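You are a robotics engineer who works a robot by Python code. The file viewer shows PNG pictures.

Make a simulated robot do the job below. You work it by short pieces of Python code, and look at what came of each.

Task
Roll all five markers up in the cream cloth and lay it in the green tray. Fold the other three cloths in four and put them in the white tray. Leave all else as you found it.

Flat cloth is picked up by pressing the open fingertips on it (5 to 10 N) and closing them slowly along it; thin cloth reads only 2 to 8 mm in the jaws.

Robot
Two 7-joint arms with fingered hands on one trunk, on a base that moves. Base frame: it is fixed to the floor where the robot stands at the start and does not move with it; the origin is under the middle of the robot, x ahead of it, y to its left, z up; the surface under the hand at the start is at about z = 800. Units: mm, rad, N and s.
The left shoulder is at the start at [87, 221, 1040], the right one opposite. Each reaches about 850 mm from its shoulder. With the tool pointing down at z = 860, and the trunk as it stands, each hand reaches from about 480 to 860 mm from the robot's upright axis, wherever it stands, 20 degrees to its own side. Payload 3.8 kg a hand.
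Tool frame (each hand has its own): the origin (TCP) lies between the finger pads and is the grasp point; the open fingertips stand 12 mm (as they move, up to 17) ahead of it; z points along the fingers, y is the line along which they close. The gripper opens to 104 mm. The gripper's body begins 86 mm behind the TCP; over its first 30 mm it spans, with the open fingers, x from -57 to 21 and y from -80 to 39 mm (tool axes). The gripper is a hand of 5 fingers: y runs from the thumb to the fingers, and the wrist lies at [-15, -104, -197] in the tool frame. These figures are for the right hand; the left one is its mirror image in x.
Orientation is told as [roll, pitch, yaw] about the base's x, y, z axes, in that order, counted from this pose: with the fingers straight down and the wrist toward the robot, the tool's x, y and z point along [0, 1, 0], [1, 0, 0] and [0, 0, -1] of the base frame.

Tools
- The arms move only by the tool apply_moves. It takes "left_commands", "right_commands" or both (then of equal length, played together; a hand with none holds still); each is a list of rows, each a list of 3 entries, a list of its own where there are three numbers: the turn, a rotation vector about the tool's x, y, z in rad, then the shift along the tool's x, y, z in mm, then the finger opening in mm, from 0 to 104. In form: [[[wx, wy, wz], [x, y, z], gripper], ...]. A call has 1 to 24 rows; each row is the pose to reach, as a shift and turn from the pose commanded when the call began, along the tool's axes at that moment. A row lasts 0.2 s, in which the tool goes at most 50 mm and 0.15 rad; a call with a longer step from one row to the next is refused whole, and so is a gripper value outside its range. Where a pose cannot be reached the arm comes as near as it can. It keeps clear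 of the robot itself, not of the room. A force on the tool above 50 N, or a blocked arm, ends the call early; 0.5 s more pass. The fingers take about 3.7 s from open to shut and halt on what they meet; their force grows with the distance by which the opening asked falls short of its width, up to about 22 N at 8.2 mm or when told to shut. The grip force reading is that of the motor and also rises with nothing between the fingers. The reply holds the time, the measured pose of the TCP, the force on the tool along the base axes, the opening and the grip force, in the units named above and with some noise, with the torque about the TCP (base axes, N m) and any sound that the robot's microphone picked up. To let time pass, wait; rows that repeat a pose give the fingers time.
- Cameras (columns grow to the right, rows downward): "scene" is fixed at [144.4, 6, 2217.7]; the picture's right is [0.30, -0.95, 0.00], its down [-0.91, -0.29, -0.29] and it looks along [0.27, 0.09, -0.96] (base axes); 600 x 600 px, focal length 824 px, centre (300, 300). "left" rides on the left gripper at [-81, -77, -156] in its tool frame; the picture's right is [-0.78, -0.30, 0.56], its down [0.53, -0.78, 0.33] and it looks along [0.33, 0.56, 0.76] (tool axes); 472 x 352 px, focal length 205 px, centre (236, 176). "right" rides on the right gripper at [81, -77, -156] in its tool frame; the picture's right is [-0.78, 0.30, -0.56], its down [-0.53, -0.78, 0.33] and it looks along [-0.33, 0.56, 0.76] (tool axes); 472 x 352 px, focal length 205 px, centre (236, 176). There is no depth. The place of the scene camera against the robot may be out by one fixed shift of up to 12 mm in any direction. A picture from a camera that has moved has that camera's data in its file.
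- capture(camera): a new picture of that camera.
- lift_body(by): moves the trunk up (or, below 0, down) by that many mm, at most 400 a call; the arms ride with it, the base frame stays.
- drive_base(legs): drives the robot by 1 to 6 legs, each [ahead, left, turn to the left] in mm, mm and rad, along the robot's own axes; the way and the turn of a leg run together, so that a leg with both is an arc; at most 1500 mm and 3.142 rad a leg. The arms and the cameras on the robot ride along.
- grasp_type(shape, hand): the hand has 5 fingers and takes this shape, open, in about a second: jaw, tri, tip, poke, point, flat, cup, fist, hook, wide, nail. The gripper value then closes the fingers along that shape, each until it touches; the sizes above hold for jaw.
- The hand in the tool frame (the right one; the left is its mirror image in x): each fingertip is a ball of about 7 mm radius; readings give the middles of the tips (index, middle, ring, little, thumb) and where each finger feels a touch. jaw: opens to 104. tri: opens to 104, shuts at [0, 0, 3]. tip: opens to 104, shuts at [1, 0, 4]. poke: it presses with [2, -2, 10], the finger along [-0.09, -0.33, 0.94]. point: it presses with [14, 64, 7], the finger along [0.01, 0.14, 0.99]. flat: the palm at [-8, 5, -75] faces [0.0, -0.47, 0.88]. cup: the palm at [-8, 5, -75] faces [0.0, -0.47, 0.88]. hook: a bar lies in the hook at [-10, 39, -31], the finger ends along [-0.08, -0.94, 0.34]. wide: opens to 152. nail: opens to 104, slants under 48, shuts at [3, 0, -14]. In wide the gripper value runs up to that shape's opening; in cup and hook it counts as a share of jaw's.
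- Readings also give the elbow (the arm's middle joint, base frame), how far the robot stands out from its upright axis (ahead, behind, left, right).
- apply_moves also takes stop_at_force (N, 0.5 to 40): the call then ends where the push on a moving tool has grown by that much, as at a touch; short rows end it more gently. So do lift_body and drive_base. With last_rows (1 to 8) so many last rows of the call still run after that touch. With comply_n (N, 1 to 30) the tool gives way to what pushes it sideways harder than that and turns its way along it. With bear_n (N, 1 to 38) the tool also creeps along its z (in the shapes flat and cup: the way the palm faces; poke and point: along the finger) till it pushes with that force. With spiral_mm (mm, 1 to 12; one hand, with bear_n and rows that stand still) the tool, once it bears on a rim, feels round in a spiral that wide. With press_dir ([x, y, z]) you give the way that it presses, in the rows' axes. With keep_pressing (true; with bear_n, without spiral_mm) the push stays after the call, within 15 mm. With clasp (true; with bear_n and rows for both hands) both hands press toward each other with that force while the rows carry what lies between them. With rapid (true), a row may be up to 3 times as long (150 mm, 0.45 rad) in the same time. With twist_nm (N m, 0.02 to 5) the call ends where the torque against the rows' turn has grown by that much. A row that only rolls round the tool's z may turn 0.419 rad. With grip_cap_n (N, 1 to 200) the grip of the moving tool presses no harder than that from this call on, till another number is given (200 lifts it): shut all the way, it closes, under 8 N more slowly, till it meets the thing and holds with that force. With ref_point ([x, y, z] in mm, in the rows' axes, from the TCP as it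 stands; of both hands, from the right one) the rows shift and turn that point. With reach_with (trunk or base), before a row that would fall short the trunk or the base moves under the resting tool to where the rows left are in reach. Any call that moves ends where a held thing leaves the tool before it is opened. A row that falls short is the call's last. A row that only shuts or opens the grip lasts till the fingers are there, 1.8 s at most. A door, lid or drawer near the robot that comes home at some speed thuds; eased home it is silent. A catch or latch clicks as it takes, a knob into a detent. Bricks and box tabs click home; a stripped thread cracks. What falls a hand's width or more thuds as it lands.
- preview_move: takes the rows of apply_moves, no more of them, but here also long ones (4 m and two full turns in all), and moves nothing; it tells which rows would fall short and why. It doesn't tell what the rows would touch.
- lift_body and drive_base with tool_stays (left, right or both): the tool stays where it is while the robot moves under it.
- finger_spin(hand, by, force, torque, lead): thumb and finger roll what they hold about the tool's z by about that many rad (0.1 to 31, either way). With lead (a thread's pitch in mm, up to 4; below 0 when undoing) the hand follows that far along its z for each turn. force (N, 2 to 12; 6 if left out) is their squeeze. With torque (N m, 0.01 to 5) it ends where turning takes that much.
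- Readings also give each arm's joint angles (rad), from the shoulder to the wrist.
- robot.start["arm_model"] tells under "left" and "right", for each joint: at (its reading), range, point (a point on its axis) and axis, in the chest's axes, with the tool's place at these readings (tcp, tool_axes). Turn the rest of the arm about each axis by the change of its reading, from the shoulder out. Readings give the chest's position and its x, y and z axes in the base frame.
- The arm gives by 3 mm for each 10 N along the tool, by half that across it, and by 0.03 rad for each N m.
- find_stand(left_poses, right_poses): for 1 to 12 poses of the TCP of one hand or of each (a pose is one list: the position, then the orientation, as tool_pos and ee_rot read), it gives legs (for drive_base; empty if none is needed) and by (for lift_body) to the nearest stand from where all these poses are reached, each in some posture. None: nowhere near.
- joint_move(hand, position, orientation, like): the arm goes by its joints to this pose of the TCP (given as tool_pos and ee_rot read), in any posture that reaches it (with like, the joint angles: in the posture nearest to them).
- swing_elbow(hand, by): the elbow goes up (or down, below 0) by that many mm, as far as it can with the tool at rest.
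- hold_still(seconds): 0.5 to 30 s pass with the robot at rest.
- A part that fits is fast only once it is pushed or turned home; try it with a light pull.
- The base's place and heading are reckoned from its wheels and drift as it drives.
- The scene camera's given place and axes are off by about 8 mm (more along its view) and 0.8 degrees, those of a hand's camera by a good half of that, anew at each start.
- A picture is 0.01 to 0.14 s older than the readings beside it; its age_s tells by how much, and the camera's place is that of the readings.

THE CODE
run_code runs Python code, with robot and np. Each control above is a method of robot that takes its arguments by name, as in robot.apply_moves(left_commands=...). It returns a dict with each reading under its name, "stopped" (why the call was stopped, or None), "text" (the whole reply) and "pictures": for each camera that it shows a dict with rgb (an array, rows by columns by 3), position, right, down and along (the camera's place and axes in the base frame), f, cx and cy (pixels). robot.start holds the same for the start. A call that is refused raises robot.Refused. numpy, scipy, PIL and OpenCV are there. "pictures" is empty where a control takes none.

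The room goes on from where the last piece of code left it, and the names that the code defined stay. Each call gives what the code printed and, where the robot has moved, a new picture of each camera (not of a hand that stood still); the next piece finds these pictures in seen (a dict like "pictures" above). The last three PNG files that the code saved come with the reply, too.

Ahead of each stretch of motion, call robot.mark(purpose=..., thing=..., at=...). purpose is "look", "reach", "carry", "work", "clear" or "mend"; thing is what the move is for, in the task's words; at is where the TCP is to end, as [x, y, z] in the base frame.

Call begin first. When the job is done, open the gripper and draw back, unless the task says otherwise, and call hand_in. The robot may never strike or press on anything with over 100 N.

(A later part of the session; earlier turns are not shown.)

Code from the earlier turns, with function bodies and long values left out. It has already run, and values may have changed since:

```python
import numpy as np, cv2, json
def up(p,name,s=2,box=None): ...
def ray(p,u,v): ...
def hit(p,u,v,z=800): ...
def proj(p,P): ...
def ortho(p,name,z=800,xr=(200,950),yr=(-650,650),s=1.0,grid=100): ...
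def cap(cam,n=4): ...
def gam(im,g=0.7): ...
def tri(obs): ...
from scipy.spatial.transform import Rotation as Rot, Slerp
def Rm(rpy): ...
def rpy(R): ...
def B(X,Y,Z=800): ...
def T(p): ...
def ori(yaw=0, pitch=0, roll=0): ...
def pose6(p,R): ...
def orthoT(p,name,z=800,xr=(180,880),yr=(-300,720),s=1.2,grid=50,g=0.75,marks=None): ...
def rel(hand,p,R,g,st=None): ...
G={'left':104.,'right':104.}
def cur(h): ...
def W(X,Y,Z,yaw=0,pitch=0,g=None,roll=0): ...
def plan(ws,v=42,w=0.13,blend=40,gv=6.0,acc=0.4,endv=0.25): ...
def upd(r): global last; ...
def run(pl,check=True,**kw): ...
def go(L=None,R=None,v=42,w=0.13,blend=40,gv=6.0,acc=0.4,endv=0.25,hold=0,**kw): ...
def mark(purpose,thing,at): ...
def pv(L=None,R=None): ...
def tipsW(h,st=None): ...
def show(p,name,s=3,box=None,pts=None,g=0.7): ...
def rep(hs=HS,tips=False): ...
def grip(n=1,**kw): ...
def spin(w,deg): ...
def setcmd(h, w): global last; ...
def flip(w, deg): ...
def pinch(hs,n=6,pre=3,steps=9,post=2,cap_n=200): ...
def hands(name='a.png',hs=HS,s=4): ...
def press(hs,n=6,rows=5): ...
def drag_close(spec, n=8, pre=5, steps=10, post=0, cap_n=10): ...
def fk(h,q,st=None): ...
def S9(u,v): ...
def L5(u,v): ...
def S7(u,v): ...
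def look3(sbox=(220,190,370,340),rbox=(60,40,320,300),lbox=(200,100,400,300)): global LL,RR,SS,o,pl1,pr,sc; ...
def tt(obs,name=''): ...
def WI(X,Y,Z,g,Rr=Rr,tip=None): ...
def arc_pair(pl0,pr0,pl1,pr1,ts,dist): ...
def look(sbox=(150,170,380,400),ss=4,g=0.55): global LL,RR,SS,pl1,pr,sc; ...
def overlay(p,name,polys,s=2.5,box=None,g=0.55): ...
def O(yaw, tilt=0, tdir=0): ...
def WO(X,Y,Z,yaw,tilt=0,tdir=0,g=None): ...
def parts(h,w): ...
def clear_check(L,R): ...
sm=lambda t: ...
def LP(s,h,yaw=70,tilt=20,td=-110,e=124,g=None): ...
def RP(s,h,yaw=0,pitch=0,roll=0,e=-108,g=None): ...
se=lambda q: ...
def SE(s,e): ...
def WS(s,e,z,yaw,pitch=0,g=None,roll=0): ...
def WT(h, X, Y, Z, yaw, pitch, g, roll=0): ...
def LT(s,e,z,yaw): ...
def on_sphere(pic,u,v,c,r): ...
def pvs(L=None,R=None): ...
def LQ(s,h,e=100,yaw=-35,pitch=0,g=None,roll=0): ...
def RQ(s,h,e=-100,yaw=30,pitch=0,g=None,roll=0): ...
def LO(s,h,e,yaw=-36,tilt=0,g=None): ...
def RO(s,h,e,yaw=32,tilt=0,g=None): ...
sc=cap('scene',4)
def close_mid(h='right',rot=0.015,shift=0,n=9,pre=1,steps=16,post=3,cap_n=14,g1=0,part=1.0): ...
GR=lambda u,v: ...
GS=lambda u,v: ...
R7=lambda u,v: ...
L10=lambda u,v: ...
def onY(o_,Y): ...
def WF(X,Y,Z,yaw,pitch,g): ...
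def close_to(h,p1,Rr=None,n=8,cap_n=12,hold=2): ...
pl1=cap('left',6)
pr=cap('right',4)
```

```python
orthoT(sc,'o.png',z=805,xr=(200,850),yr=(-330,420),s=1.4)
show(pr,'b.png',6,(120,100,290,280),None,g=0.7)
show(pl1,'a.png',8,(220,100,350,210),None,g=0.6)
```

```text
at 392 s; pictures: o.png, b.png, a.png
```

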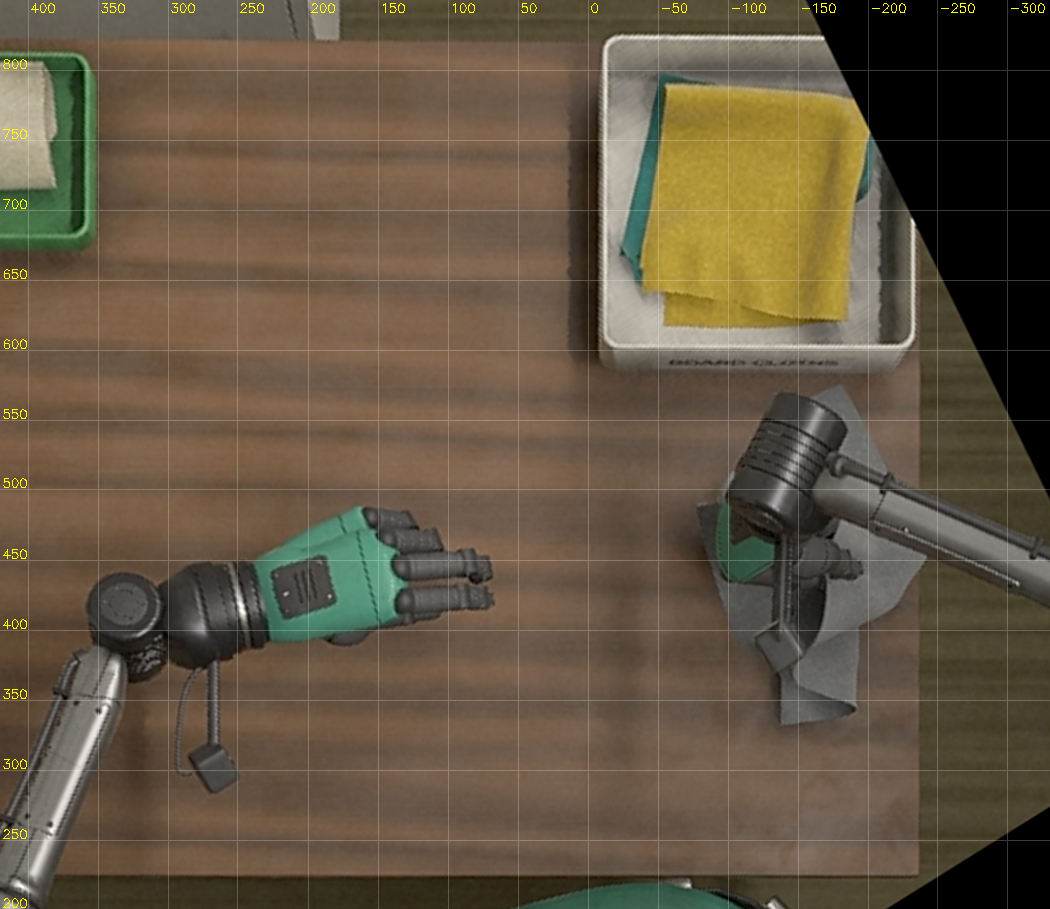

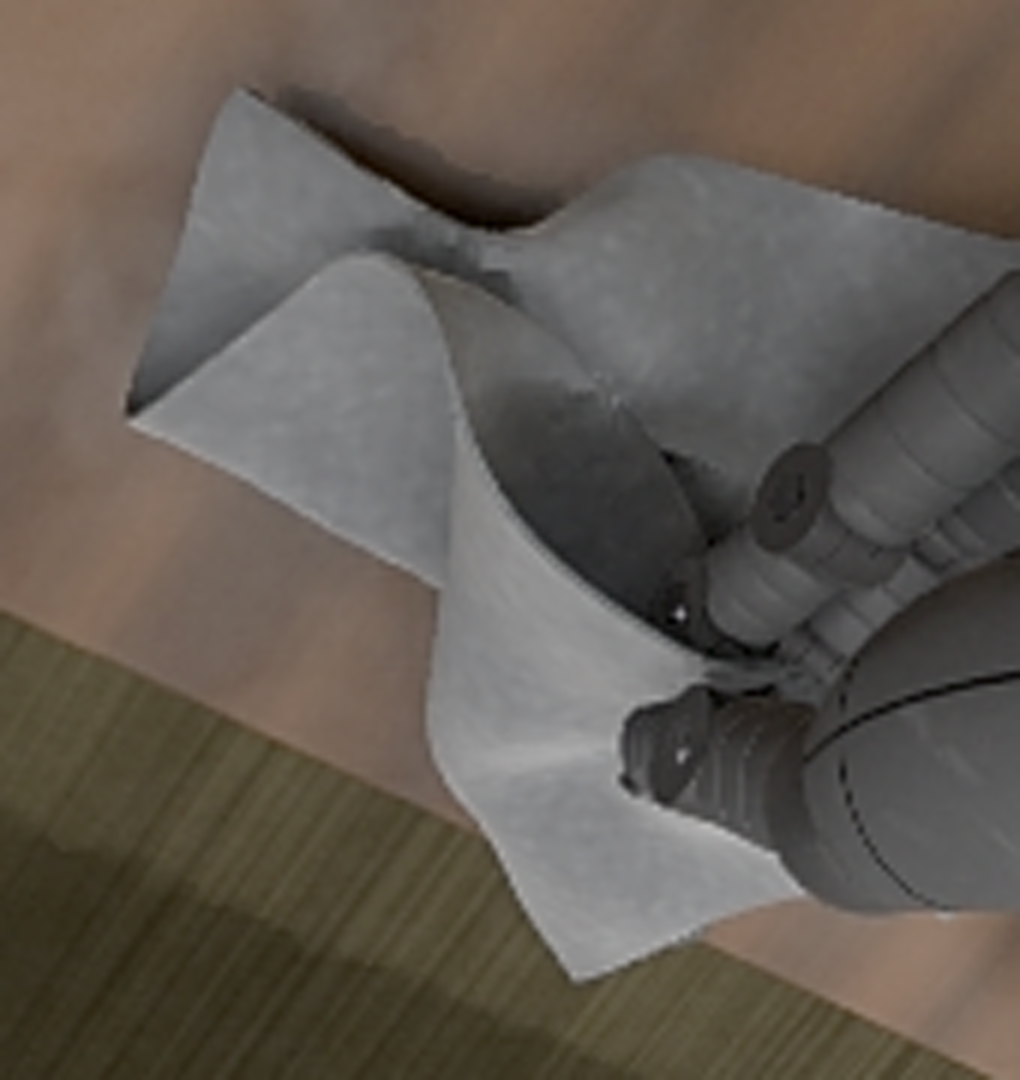

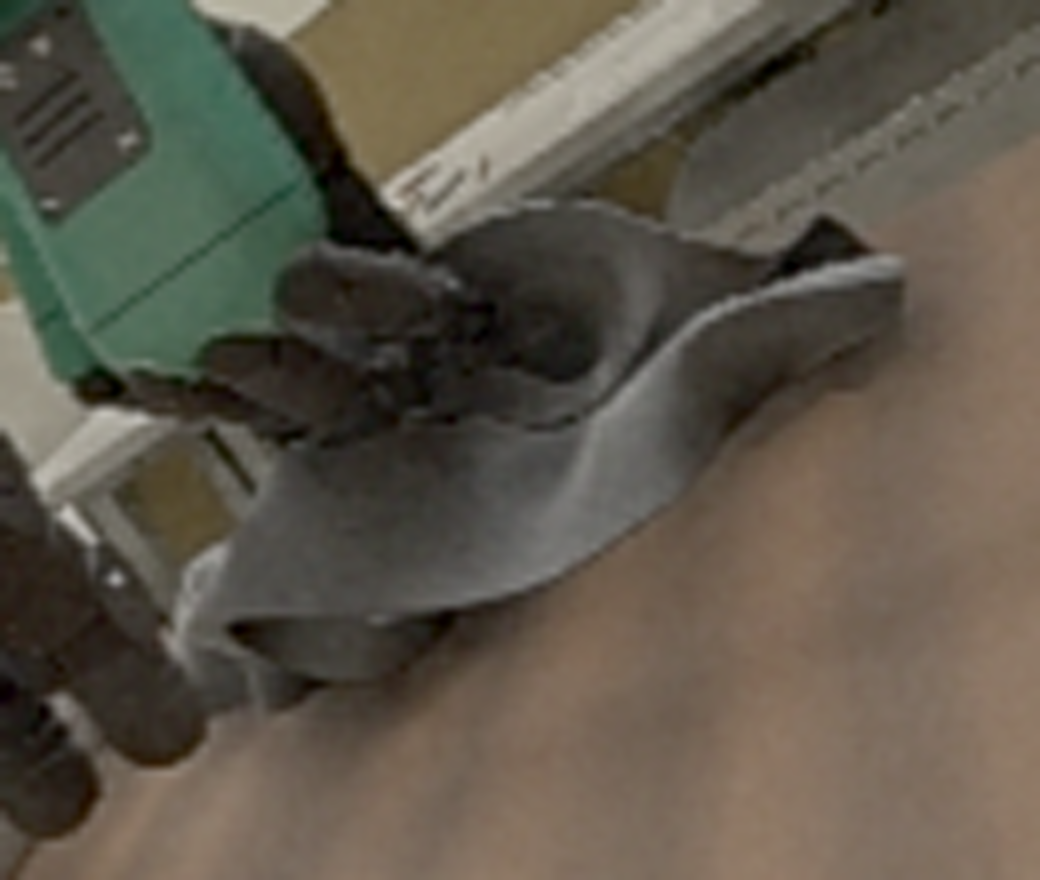

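```python
Rw=[W(431,-177,885,86,-34),W(440,-150,945,78,-14),W(450,-95,1000,68,0)]
print(pvs(R=Rw))
mark('carry','gray cloth',Rw[-1])
go(R=Rw,v=22,w=0.1,blend=35,acc=0.25,grip_cap_n=16)
rep(['right'],True)
look(sbox=(300,280,580,560),ss=3.5)
```

```text
every row is in reach
right T [450.  -94.6 999.7] roll,pitch,yaw [-0.1 -0.3 68.1] w 0.0 gf 16.3 F [ 0.2 -0.5  0.2] elb [ 224.6 -457.3 1209. ]
  tips [[10.6, -0.8, 2.9], [-10.1, -1.3, 3.4], [-24.1, -5.1, -66.0], [-36.5, -4.8, -71.3], [0.1, -8.0, 3.9]] []
at 396 s; pictures: scene, right, a.png, b.png, o.png
```

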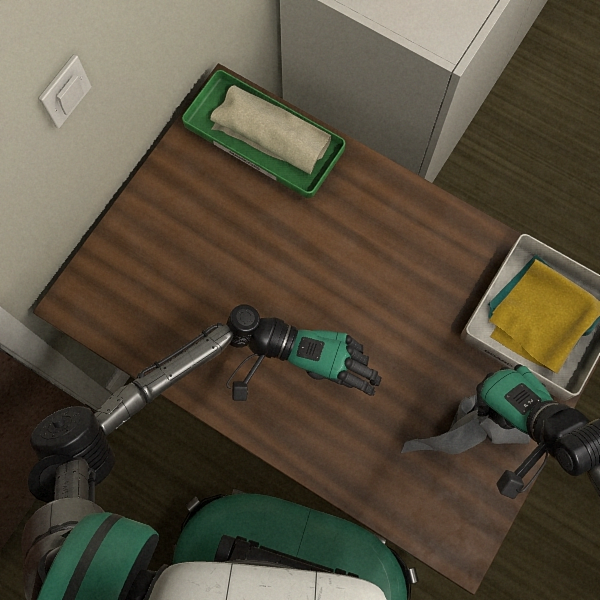

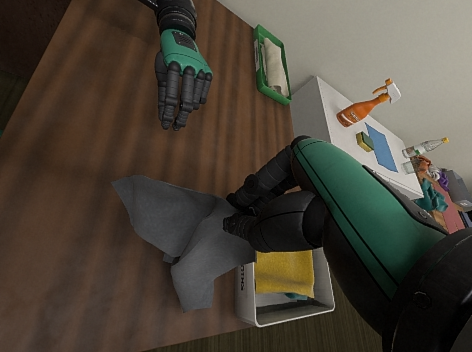

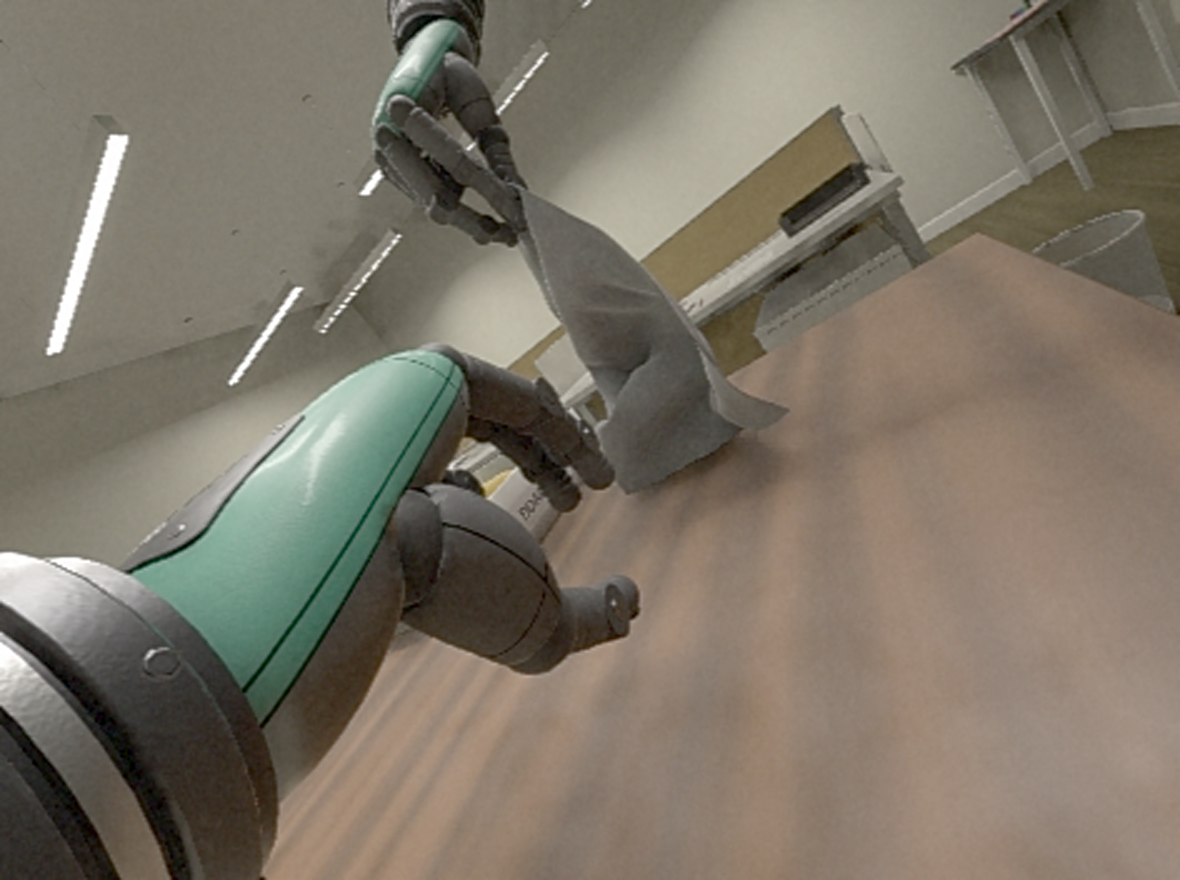

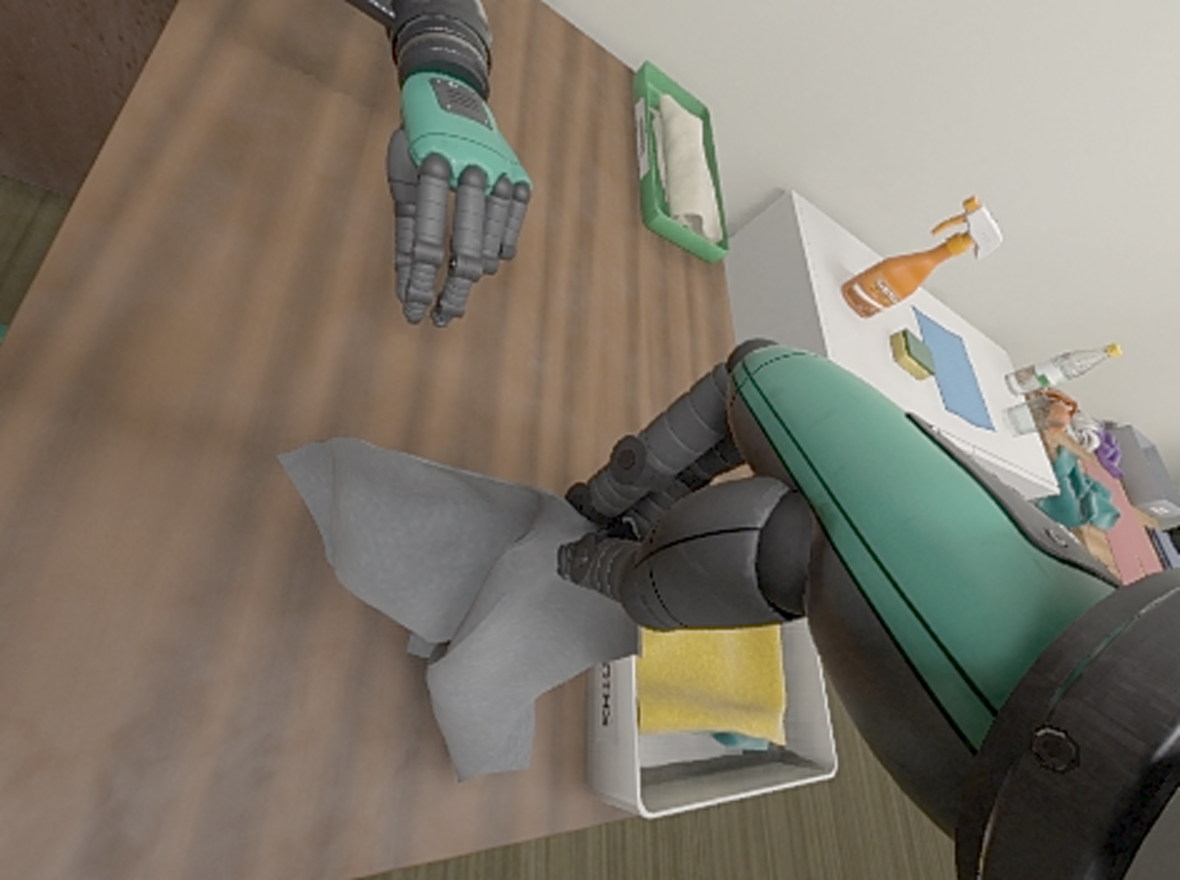

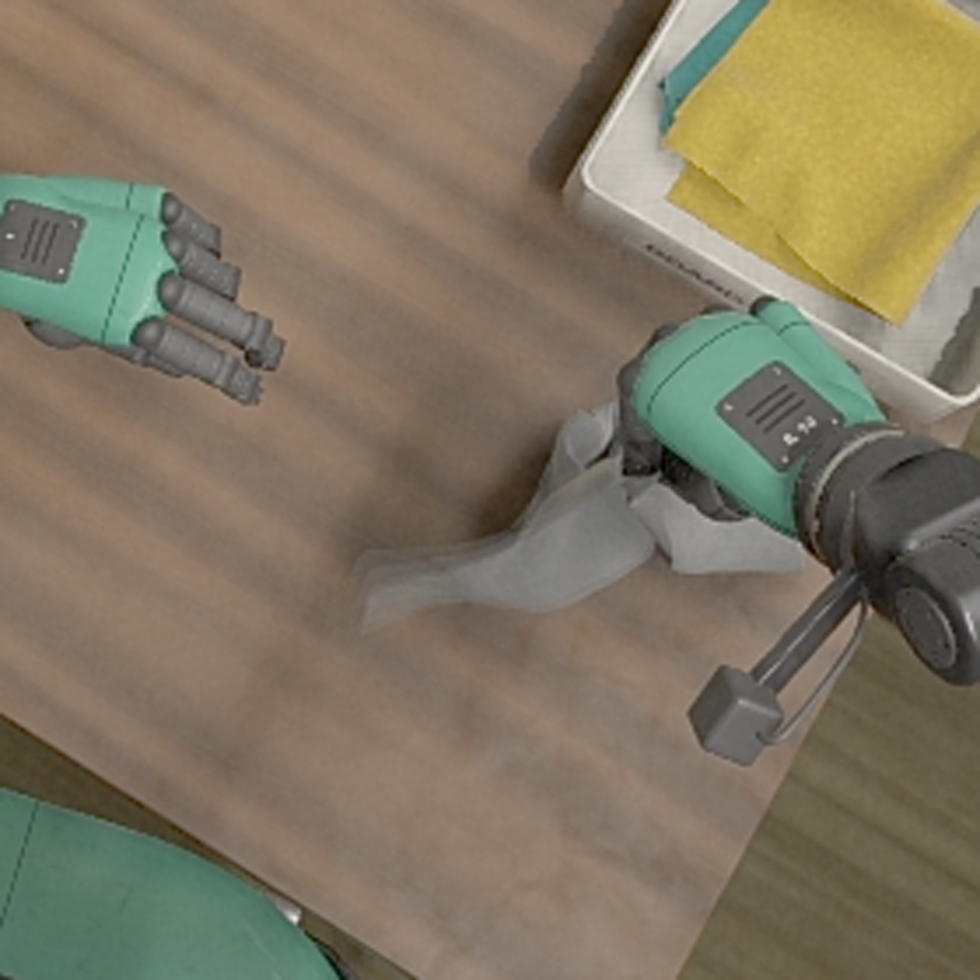

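```python
sc=cap('scene',4); pr=cap('right',4); pl1=cap('left',4)
show(pl1,'a.png',7,(190,60,340,210),None,g=0.55)
show(pr,'b.png',6,(100,160,280,330),None,g=0.7)
show(sc,'o.png',7,(390,370,540,490),None,g=0.55)
LL=lambda u,v:(pl1,190+u/7,60+v/7); RR=lambda u,v:(pr,100+u/6,160+v/6); SS=lambda u,v:(sc,390+u/7,370+v/7)
```

```text
at 396 s; pictures: a.png, b.png, o.png
```

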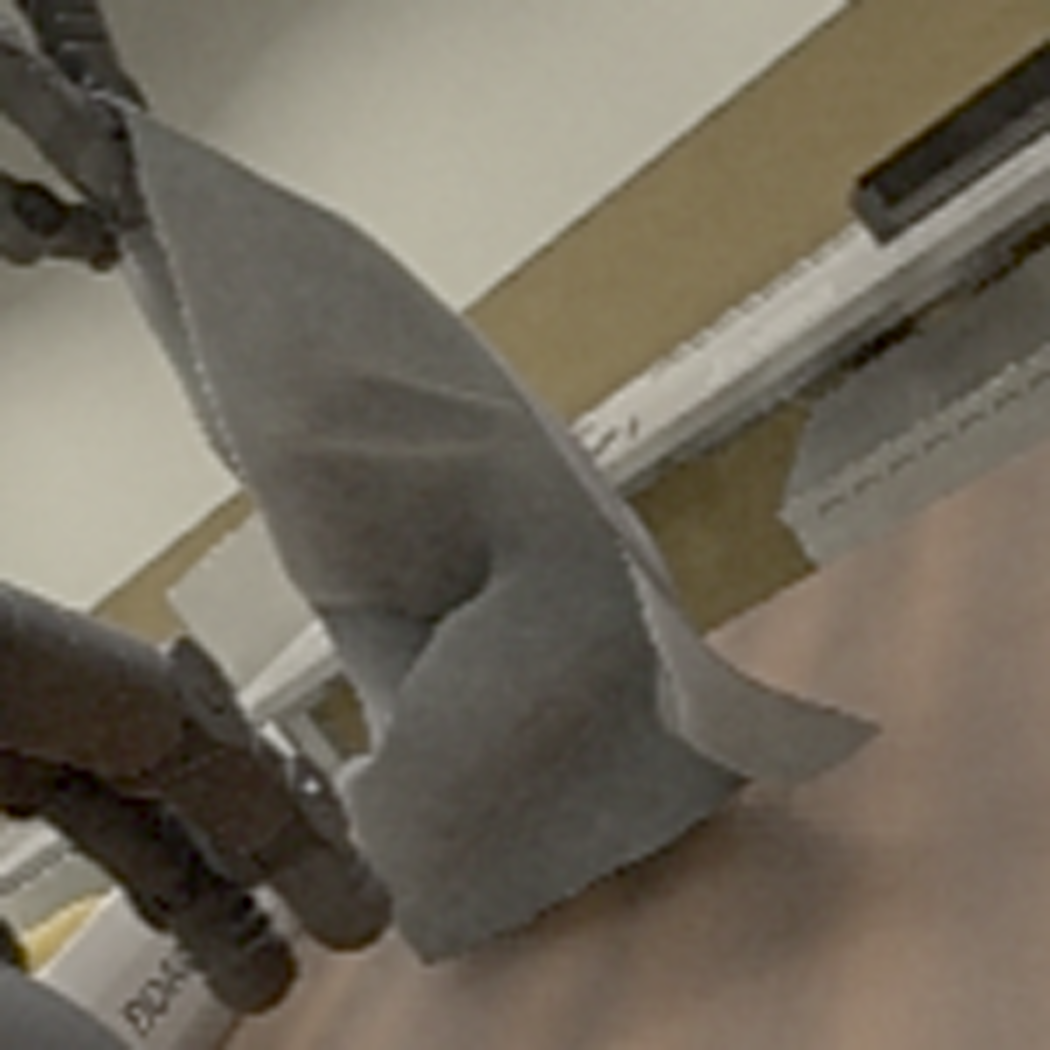

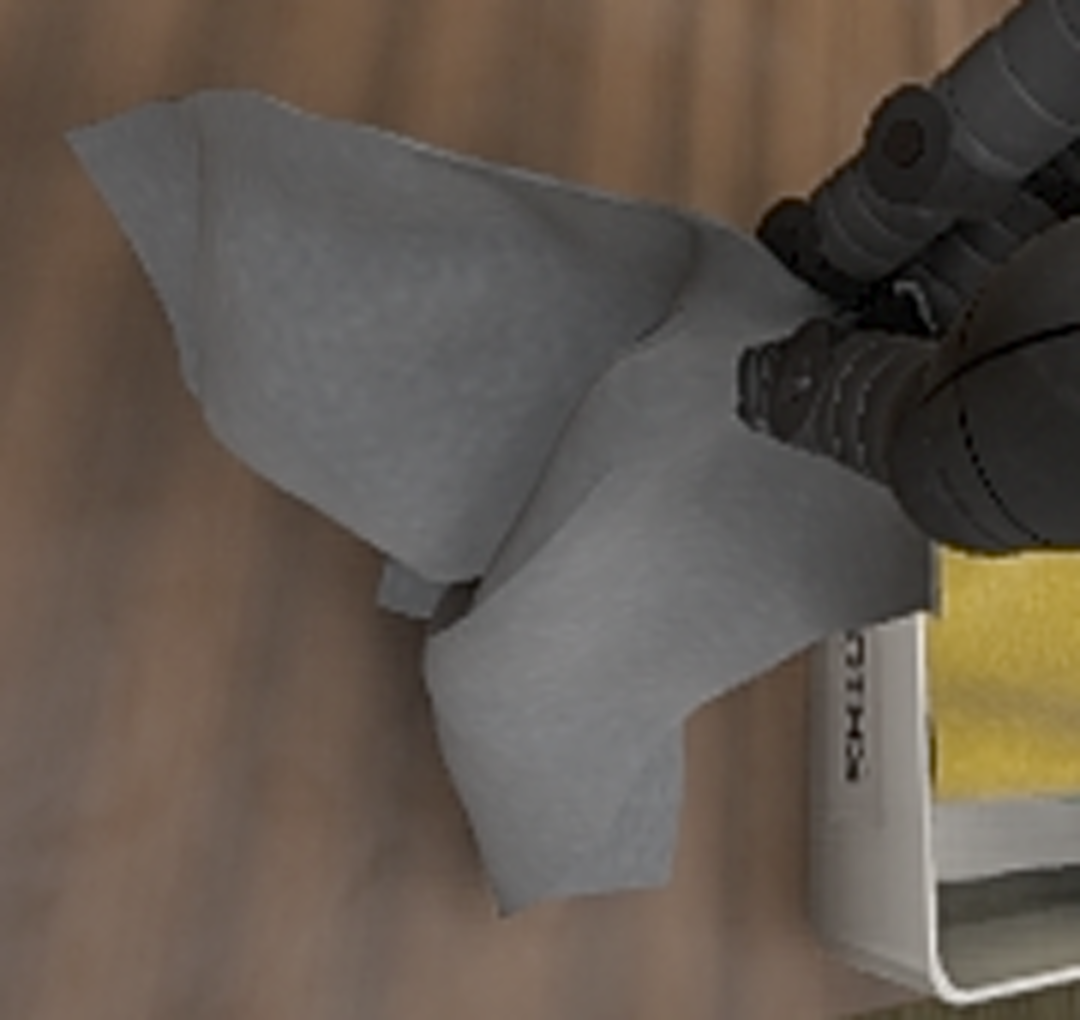

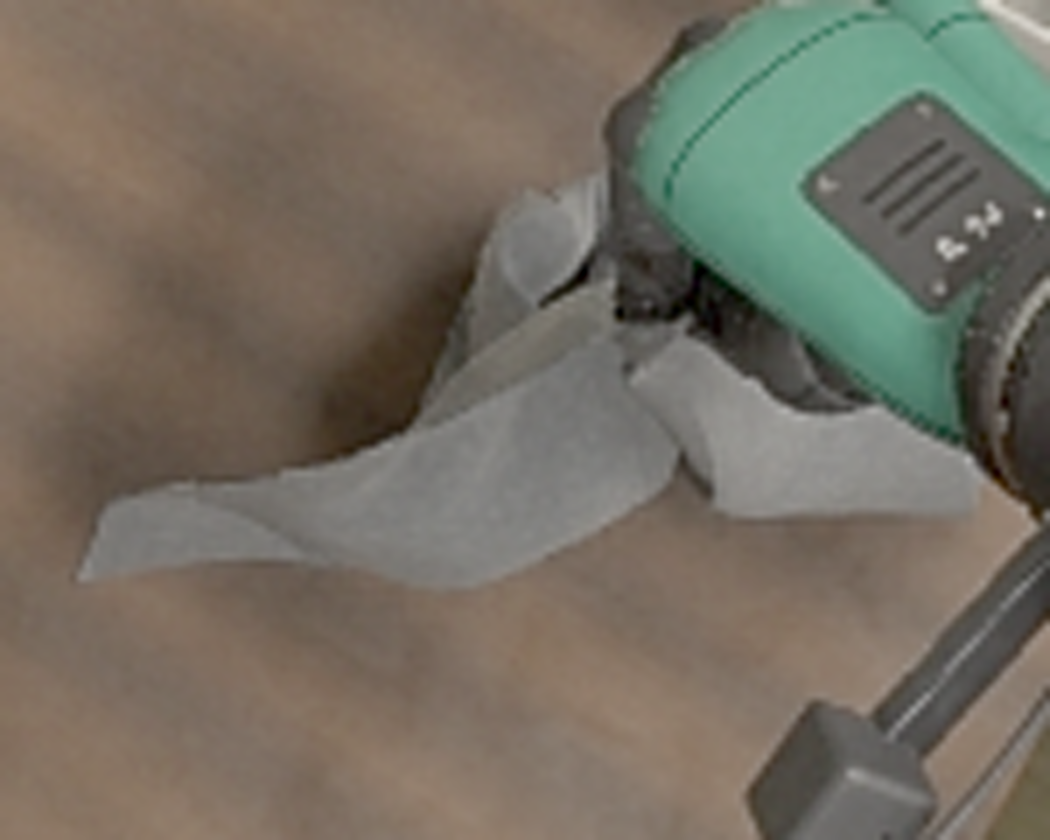

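```python
g3=tt([LL(880,728),RR(66,137),SS(80,580)],'G3')
print(se(g3), np.linalg.norm(g3-T(cur('right')[0])))
tt([LL(880,728),RR(66,137)],'G3 LR'); tt([RR(66,137),SS(80,580)],'G3 RS');tt([LL(880,728),SS(80,580)],'G3 LS')
tt([LL(790,783),RR(185,97),SS(110,503)],'edge a')
tt([LL(690,740),RR(245,92),SS(180,486)],'edge b')
tt([LL(425,965),SS(530,192)],'G4?')
print(T(hit(*LL(425,965),802)),T(hit(*LL(745,785),802)), T(hit(*RR(378,603),800)),T(hit(*RR(503,915),800)),T(hit(*RR(668,880),800)))
tt([RR(503,915),SS(720,515)],'p1'); tt([RR(668,880),SS(975,510)],'p2'); tt([RR(503,915),SS(975,510)],'p3')
tt([RR(212,430),SS(450,588)],'e1')
# epipolar lines
def epi(a,b,zs=(800,830,860,890,920,950,980),box=None):
    return [(z,T(hit(*a,z)).round().tolist(),((proj(b[0],hit(*a,z))-np.array(b[1]))*b[2]).round().tolist()) for z in zs]
for nm,a in [('L 640,560',LL(630,560)),('L 340,215',LL(340,215)),('L 690,740',LL(690,740)),('L 790,783',LL(790,783))]:
    o,d=ray(*a)
    print(nm)
    for y in (-20,-40,-60,-80,-100,-120):
        oT,dT=T(o),T(d); q=oT+dT*(y-oT[1])/dT[1]; P=B(*q)
        print('  ',q.round(),((proj(pr,P)-[100,160])*6).round(),((proj(sc,P)-[390,370])*7).round())
```

```text
G3 [356.9 -23.8 824.2] [array([ 6.3, -2.5]), array([ 5.7, -1.4]), array([1.2, 0. ])]
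(-8.1, -253.8) 210.93761368686427
G3 LR [357.6 -25.6 824.3] [array([ 5.7, -2.8]), array([ 6. , -0.2])]
G3 RS [353.6 -23.6 817.2] [array([ 2.7, -0.5]), array([-0.4,  2.1])]
G3 LS [359.9 -21.2 825.6] [array([ 3.4, -1.4]), array([ 0.9, -2.4])]
edge a [376.5 -15.1 827.6] [array([ 3.1, -2.4]), array([1.8, 1.8]), array([-1.5, -2. ])]
edge b [387.6 -21.5 843.8] [array([ 3.4, -4.1]), array([1.1, 4.5]), array([-3.6, -4.5])]
G4? [502.1 -67.8 808.1] [array([ 1.7, -0.9]), array([-0., -2.])]
[517.4 -84.3 802. ] [416.8 -95.2 802. ] [ 444.4 -131.9  800. ] [ 485.4 -206.3  800. ] [ 532.9 -203.6  800. ]
p1 [ 388.5 -132.6 1065.9] [array([ 20.4, -56.8]), array([10.5, 12.8])]
p2 [ 451.6 -173.7  954.3] [array([ 0. , -0.3]), array([0.1, 0.1])]
p3 [ 494.9 -207.3  777.2] [array([ 0.5, -2.7]), array([1.7, 1.4])]
e1 [393.3 -96.  848.8] [array([ 2.6, -0.4]), array([-0.6,  1.8])]
L 640,560
   [383. -20. 877.] [263.  64.] [159. 448.]
   [390. -40. 874.] [276. 157.] [246. 472.]
   [396. -60. 870.] [289. 251.] [333. 496.]
   [403. -80. 867.] [303. 346.] [419. 520.]
   [ 409. -100.  864.] [316. 443.] [506. 544.]
   [ 416. -120.  861.] [330. 541.] [592. 568.]
L 340,215
   [390. -20. 956.] [395. -83.] [221. 375.]
   [397. -40. 959.] [427.  21.] [319. 394.]
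   [404. -60. 962.] [461. 131.] [417. 414.]
   [411. -80. 965.] [496. 248.] [516. 434.]
   [ 418. -100.  968.] [535. 372.] [616. 454.]
   [ 425. -120.  971.] [575. 506.] [717. 474.]
L 690,740
   [394. -20. 842.] [278. 122.] [162. 429.]
   [401. -40. 836.] [291. 209.] [246. 451.]
   [409. -60. 830.] [304. 295.] [330. 473.]
   [416. -80. 823.] [316. 381.] [414. 495.]
   [ 423. -100.  817.] [329. 467.] [497. 516.]
   [ 431. -120.  811.] [341. 552.] [580. 538.]
L 790,783
   [383. -20. 825.] [219. 134.] [130. 477.]
   [390. -40. 817.] [227. 219.] [211. 503.]
   [396. -60. 810.] [235. 304.] [292. 528.]
   [403. -80. 803.] [243. 389.] [372. 553.]
   [ 409. -100.  795.] [251. 472.] [452. 577.]
   [ 415. -120.  788.] [259. 555.] [531. 602.]
at 396 s; pictures: none, as the robot has not moved
```

```python
Rw=[W(462,-62,1065,64,0),W(478,-10,1125,58,0)]
Lw=[W(410,150,905,-45,25,36,-40),W(400,205,925,8,0,42,-70)]
print(pvs(L=Lw,R=Rw)); clear_check(Lw,Rw)
for w in Lw: print(parts('left',w), T(w[1][:,2]),T(w[1][:,1]))
pl=plan({'left':Lw,'right':Rw},22,0.13,35,6,0.3,0.15)
print(len(pl['left']))
for w in pl['left'][::2]: print(T(w[0]).round(),{k:v.round() for k,v in parts('left',w).items()})
```

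```text
every row is in reach
span 271 cam-cam 421 Lcam-Rhand 364 Rcam-Lhand 404 wrists 587
span 304 cam-cam 417 Lcam-Rhand 371 Rcam-Lhand 429 wrists 617
{'wrist': array([398.8, 356.5, 989.1]), 'cam': array([ 336.4,  277.6, 1028. ])} [-0.2 -0.7 -0.7] [ 0.6 -0.6  0.4]
{'wrist': array([270.5, 378.9, 978.3]), 'cam': array([ 307.2,  312. , 1054.5])} [ 0.1 -0.9 -0.3] [1.  0.1 0. ]
16
[418.  98. 862.] {'wrist': array([383., 306., 933.]), 'cam': array([301., 237., 925.])}
[415. 114. 875.] {'wrist': array([387., 321., 952.]), 'cam': array([308., 248., 959.])}
[412. 135. 892.] {'wrist': array([391., 342., 972.]), 'cam': array([321., 265., 999.])}
[409. 154. 905.] {'wrist': array([380., 362., 979.]), 'cam': array([ 327.,  280., 1024.])}
[407. 169. 912.] {'wrist': array([352., 376., 975.]), 'cam': array([ 322.,  291., 1034.])}
[404. 183. 917.] {'wrist': array([320., 382., 972.]), 'cam': array([ 315.,  299., 1041.])}
[402. 196. 922.] {'wrist': array([289., 382., 974.]), 'cam': array([ 309.,  307., 1048.])}
[400. 204. 925.] {'wrist': array([273., 379., 978.]), 'cam': array([ 307.,  311., 1054.])}
at 396 s; pictures: scene
```

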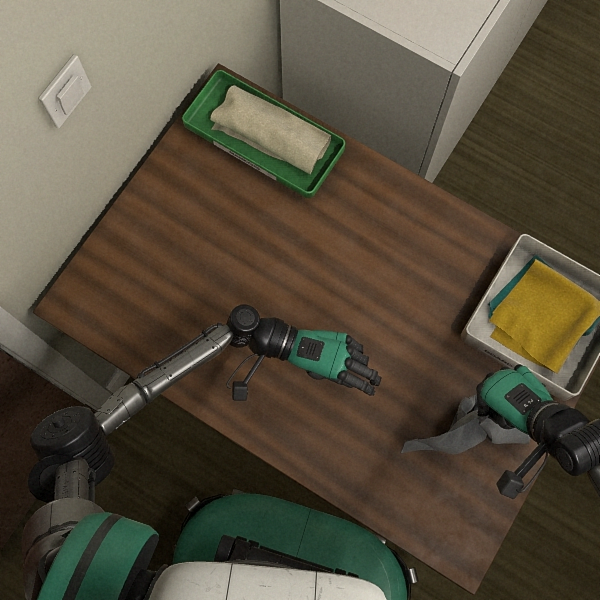

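```python
def mid(a,b,t=0.5,g=None):
    rv=Rot.from_matrix(a[1].T@b[1]).as_rotvec(); return (a[0]+(b[0]-a[0])*t,a[1]@Rot.from_rotvec(rv*t).as_matrix(),g)
Lend=W(405,195,925,0,0,42,-70)
m=mid(cur('left'),Lend,0.5,37); m=(m[0]+np.array([0,0,12.]),m[1],m[2])
Lw=[m,Lend]
print(pvs(L=Lw,R=Rw))
mark('reach','second corner of the gray cloth',Lend)
go(L=Lw,R=Rw,v=20,w=0.12,blend=60,acc=0.3,endv=0.15)
rep()
import time
look(sbox=(250,280,530,560),ss=3.5)
```

```text
every row is in reach
left T [404.7 196.  924.5] roll,pitch,yaw [-69.8   0.1   0. ] w 40.8 gf 0.0 F [-0.1 -0.  -0.6] elb [  -1.8  458.2 1090. ]
right T [ 477.9  -10.4 1125.8] roll,pitch,yaw [ 0.1  0.1 58.1] w 0.0 gf 15.6 F [ 0.3 -0.  -0.1] elb [ 304.5 -387.  1209.1]
at 403 s; pictures: scene, right, left, a.png, b.png, o.png
```

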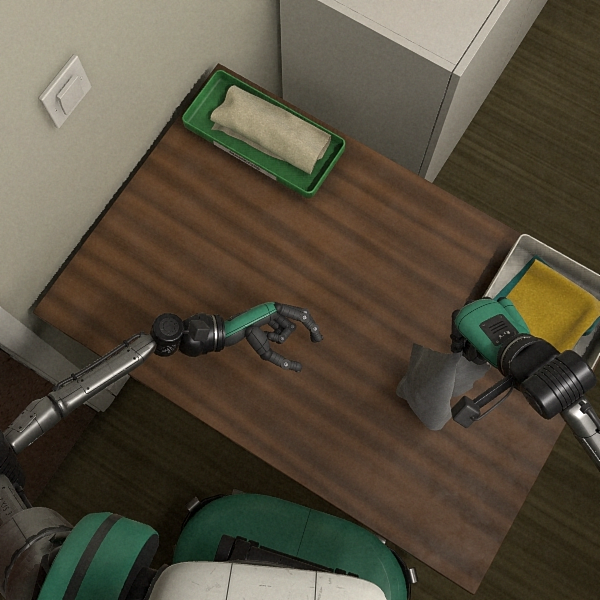

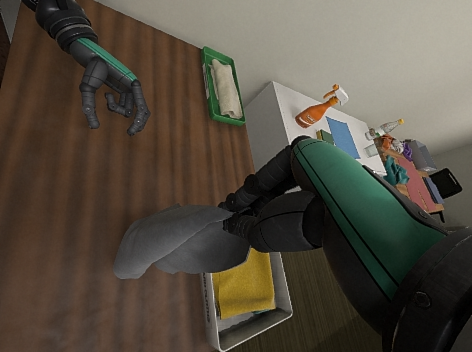

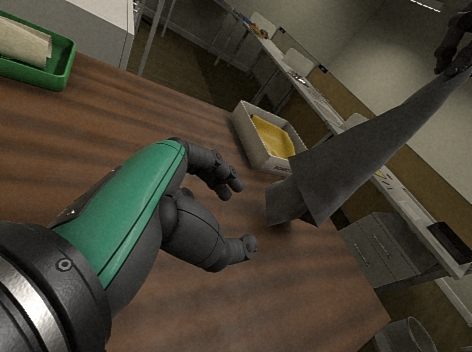

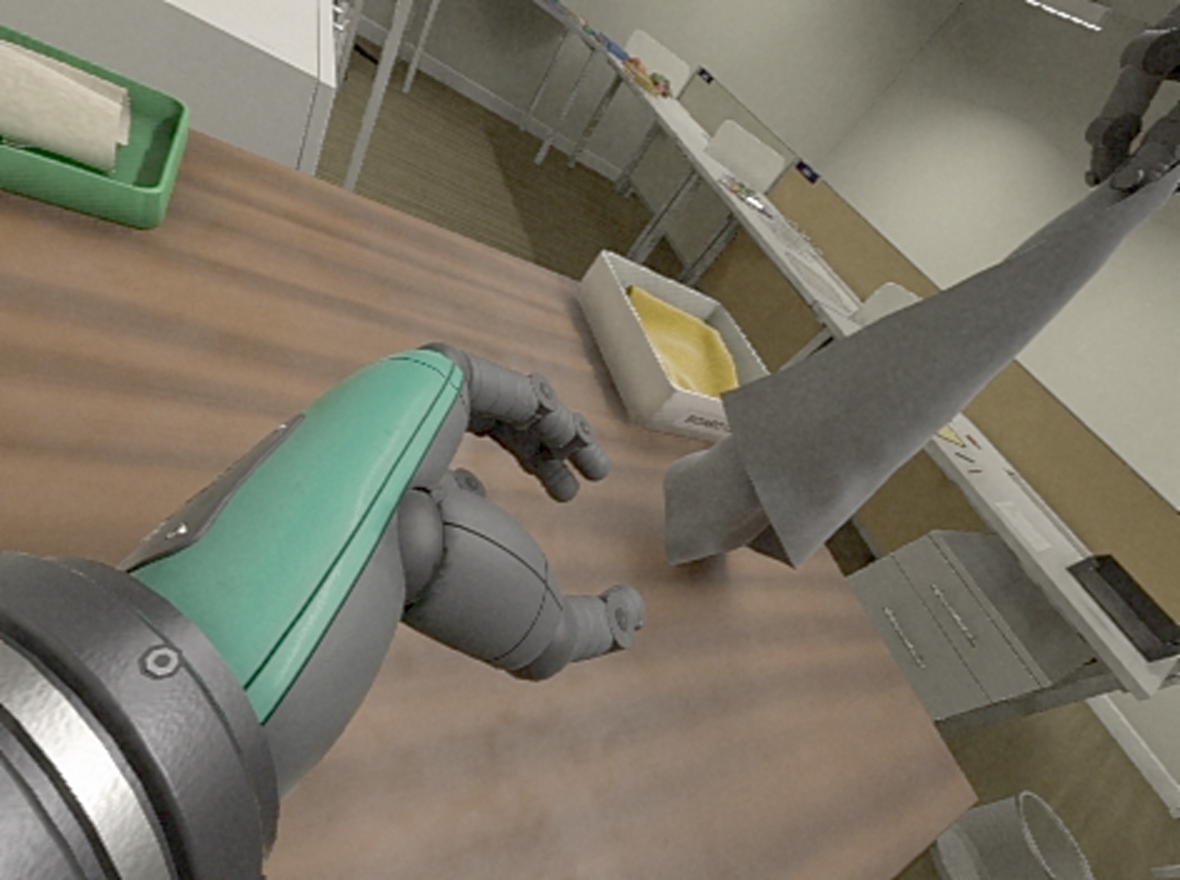

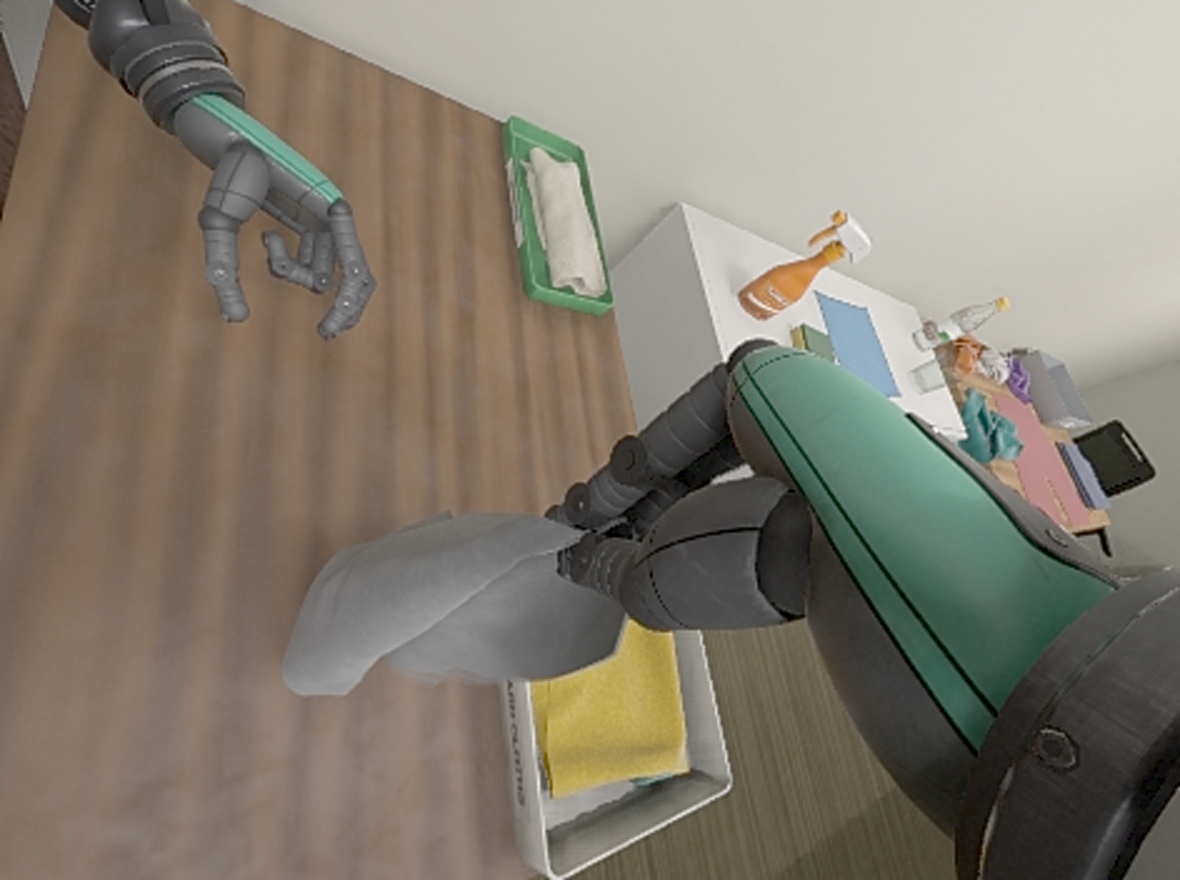

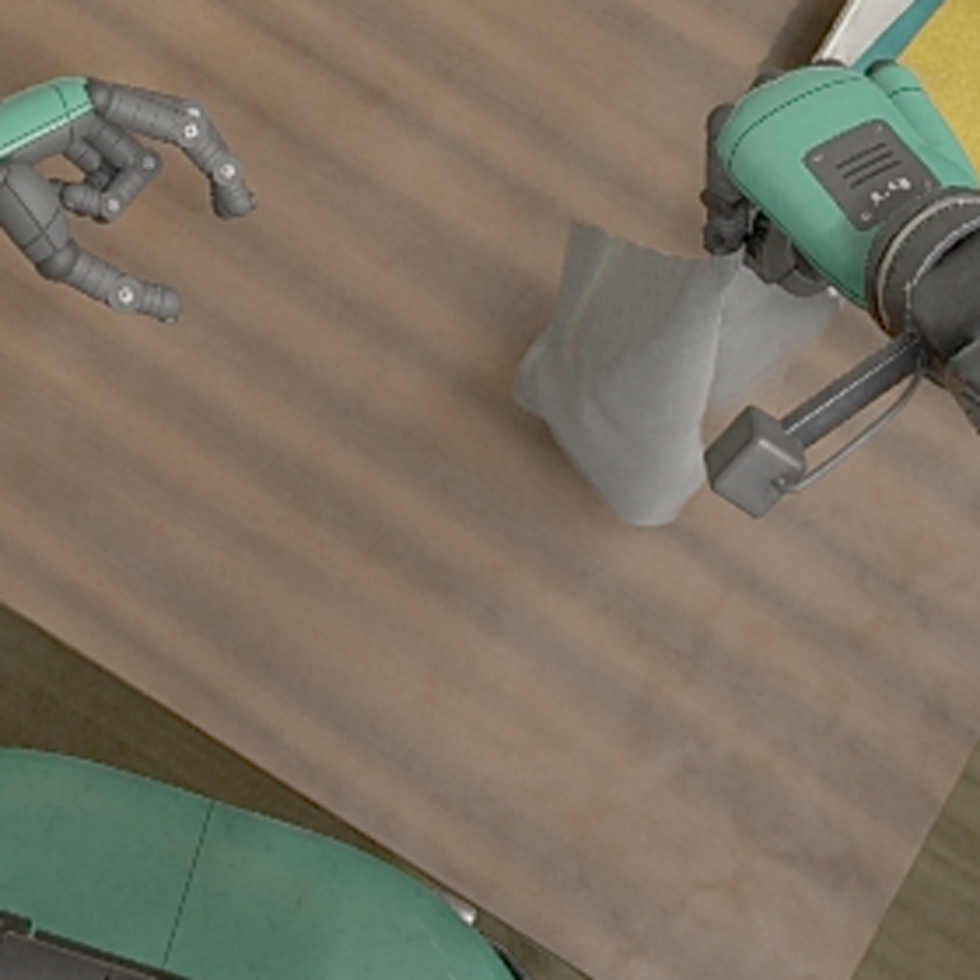

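```python
sc=cap('scene',3); pr=cap('right',3); pl1=cap('left',3)
show(pl1,'a.png',5,(245,40,472,245),None,g=0.55)
show(pr,'b.png',7,(100,185,260,295),None,g=0.6)
show(sc,'o.png',8,(385,325,505,445),None,g=0.55)
LL=lambda u,v:(pl1,245+u/5,40+v/5); RR=lambda u,v:(pr,100+u/7,185+v/7); SS=lambda u,v:(sc,385+u/8,325+v/8)
```

```text
at 403 s; pictures: a.png, b.png, o.png
```

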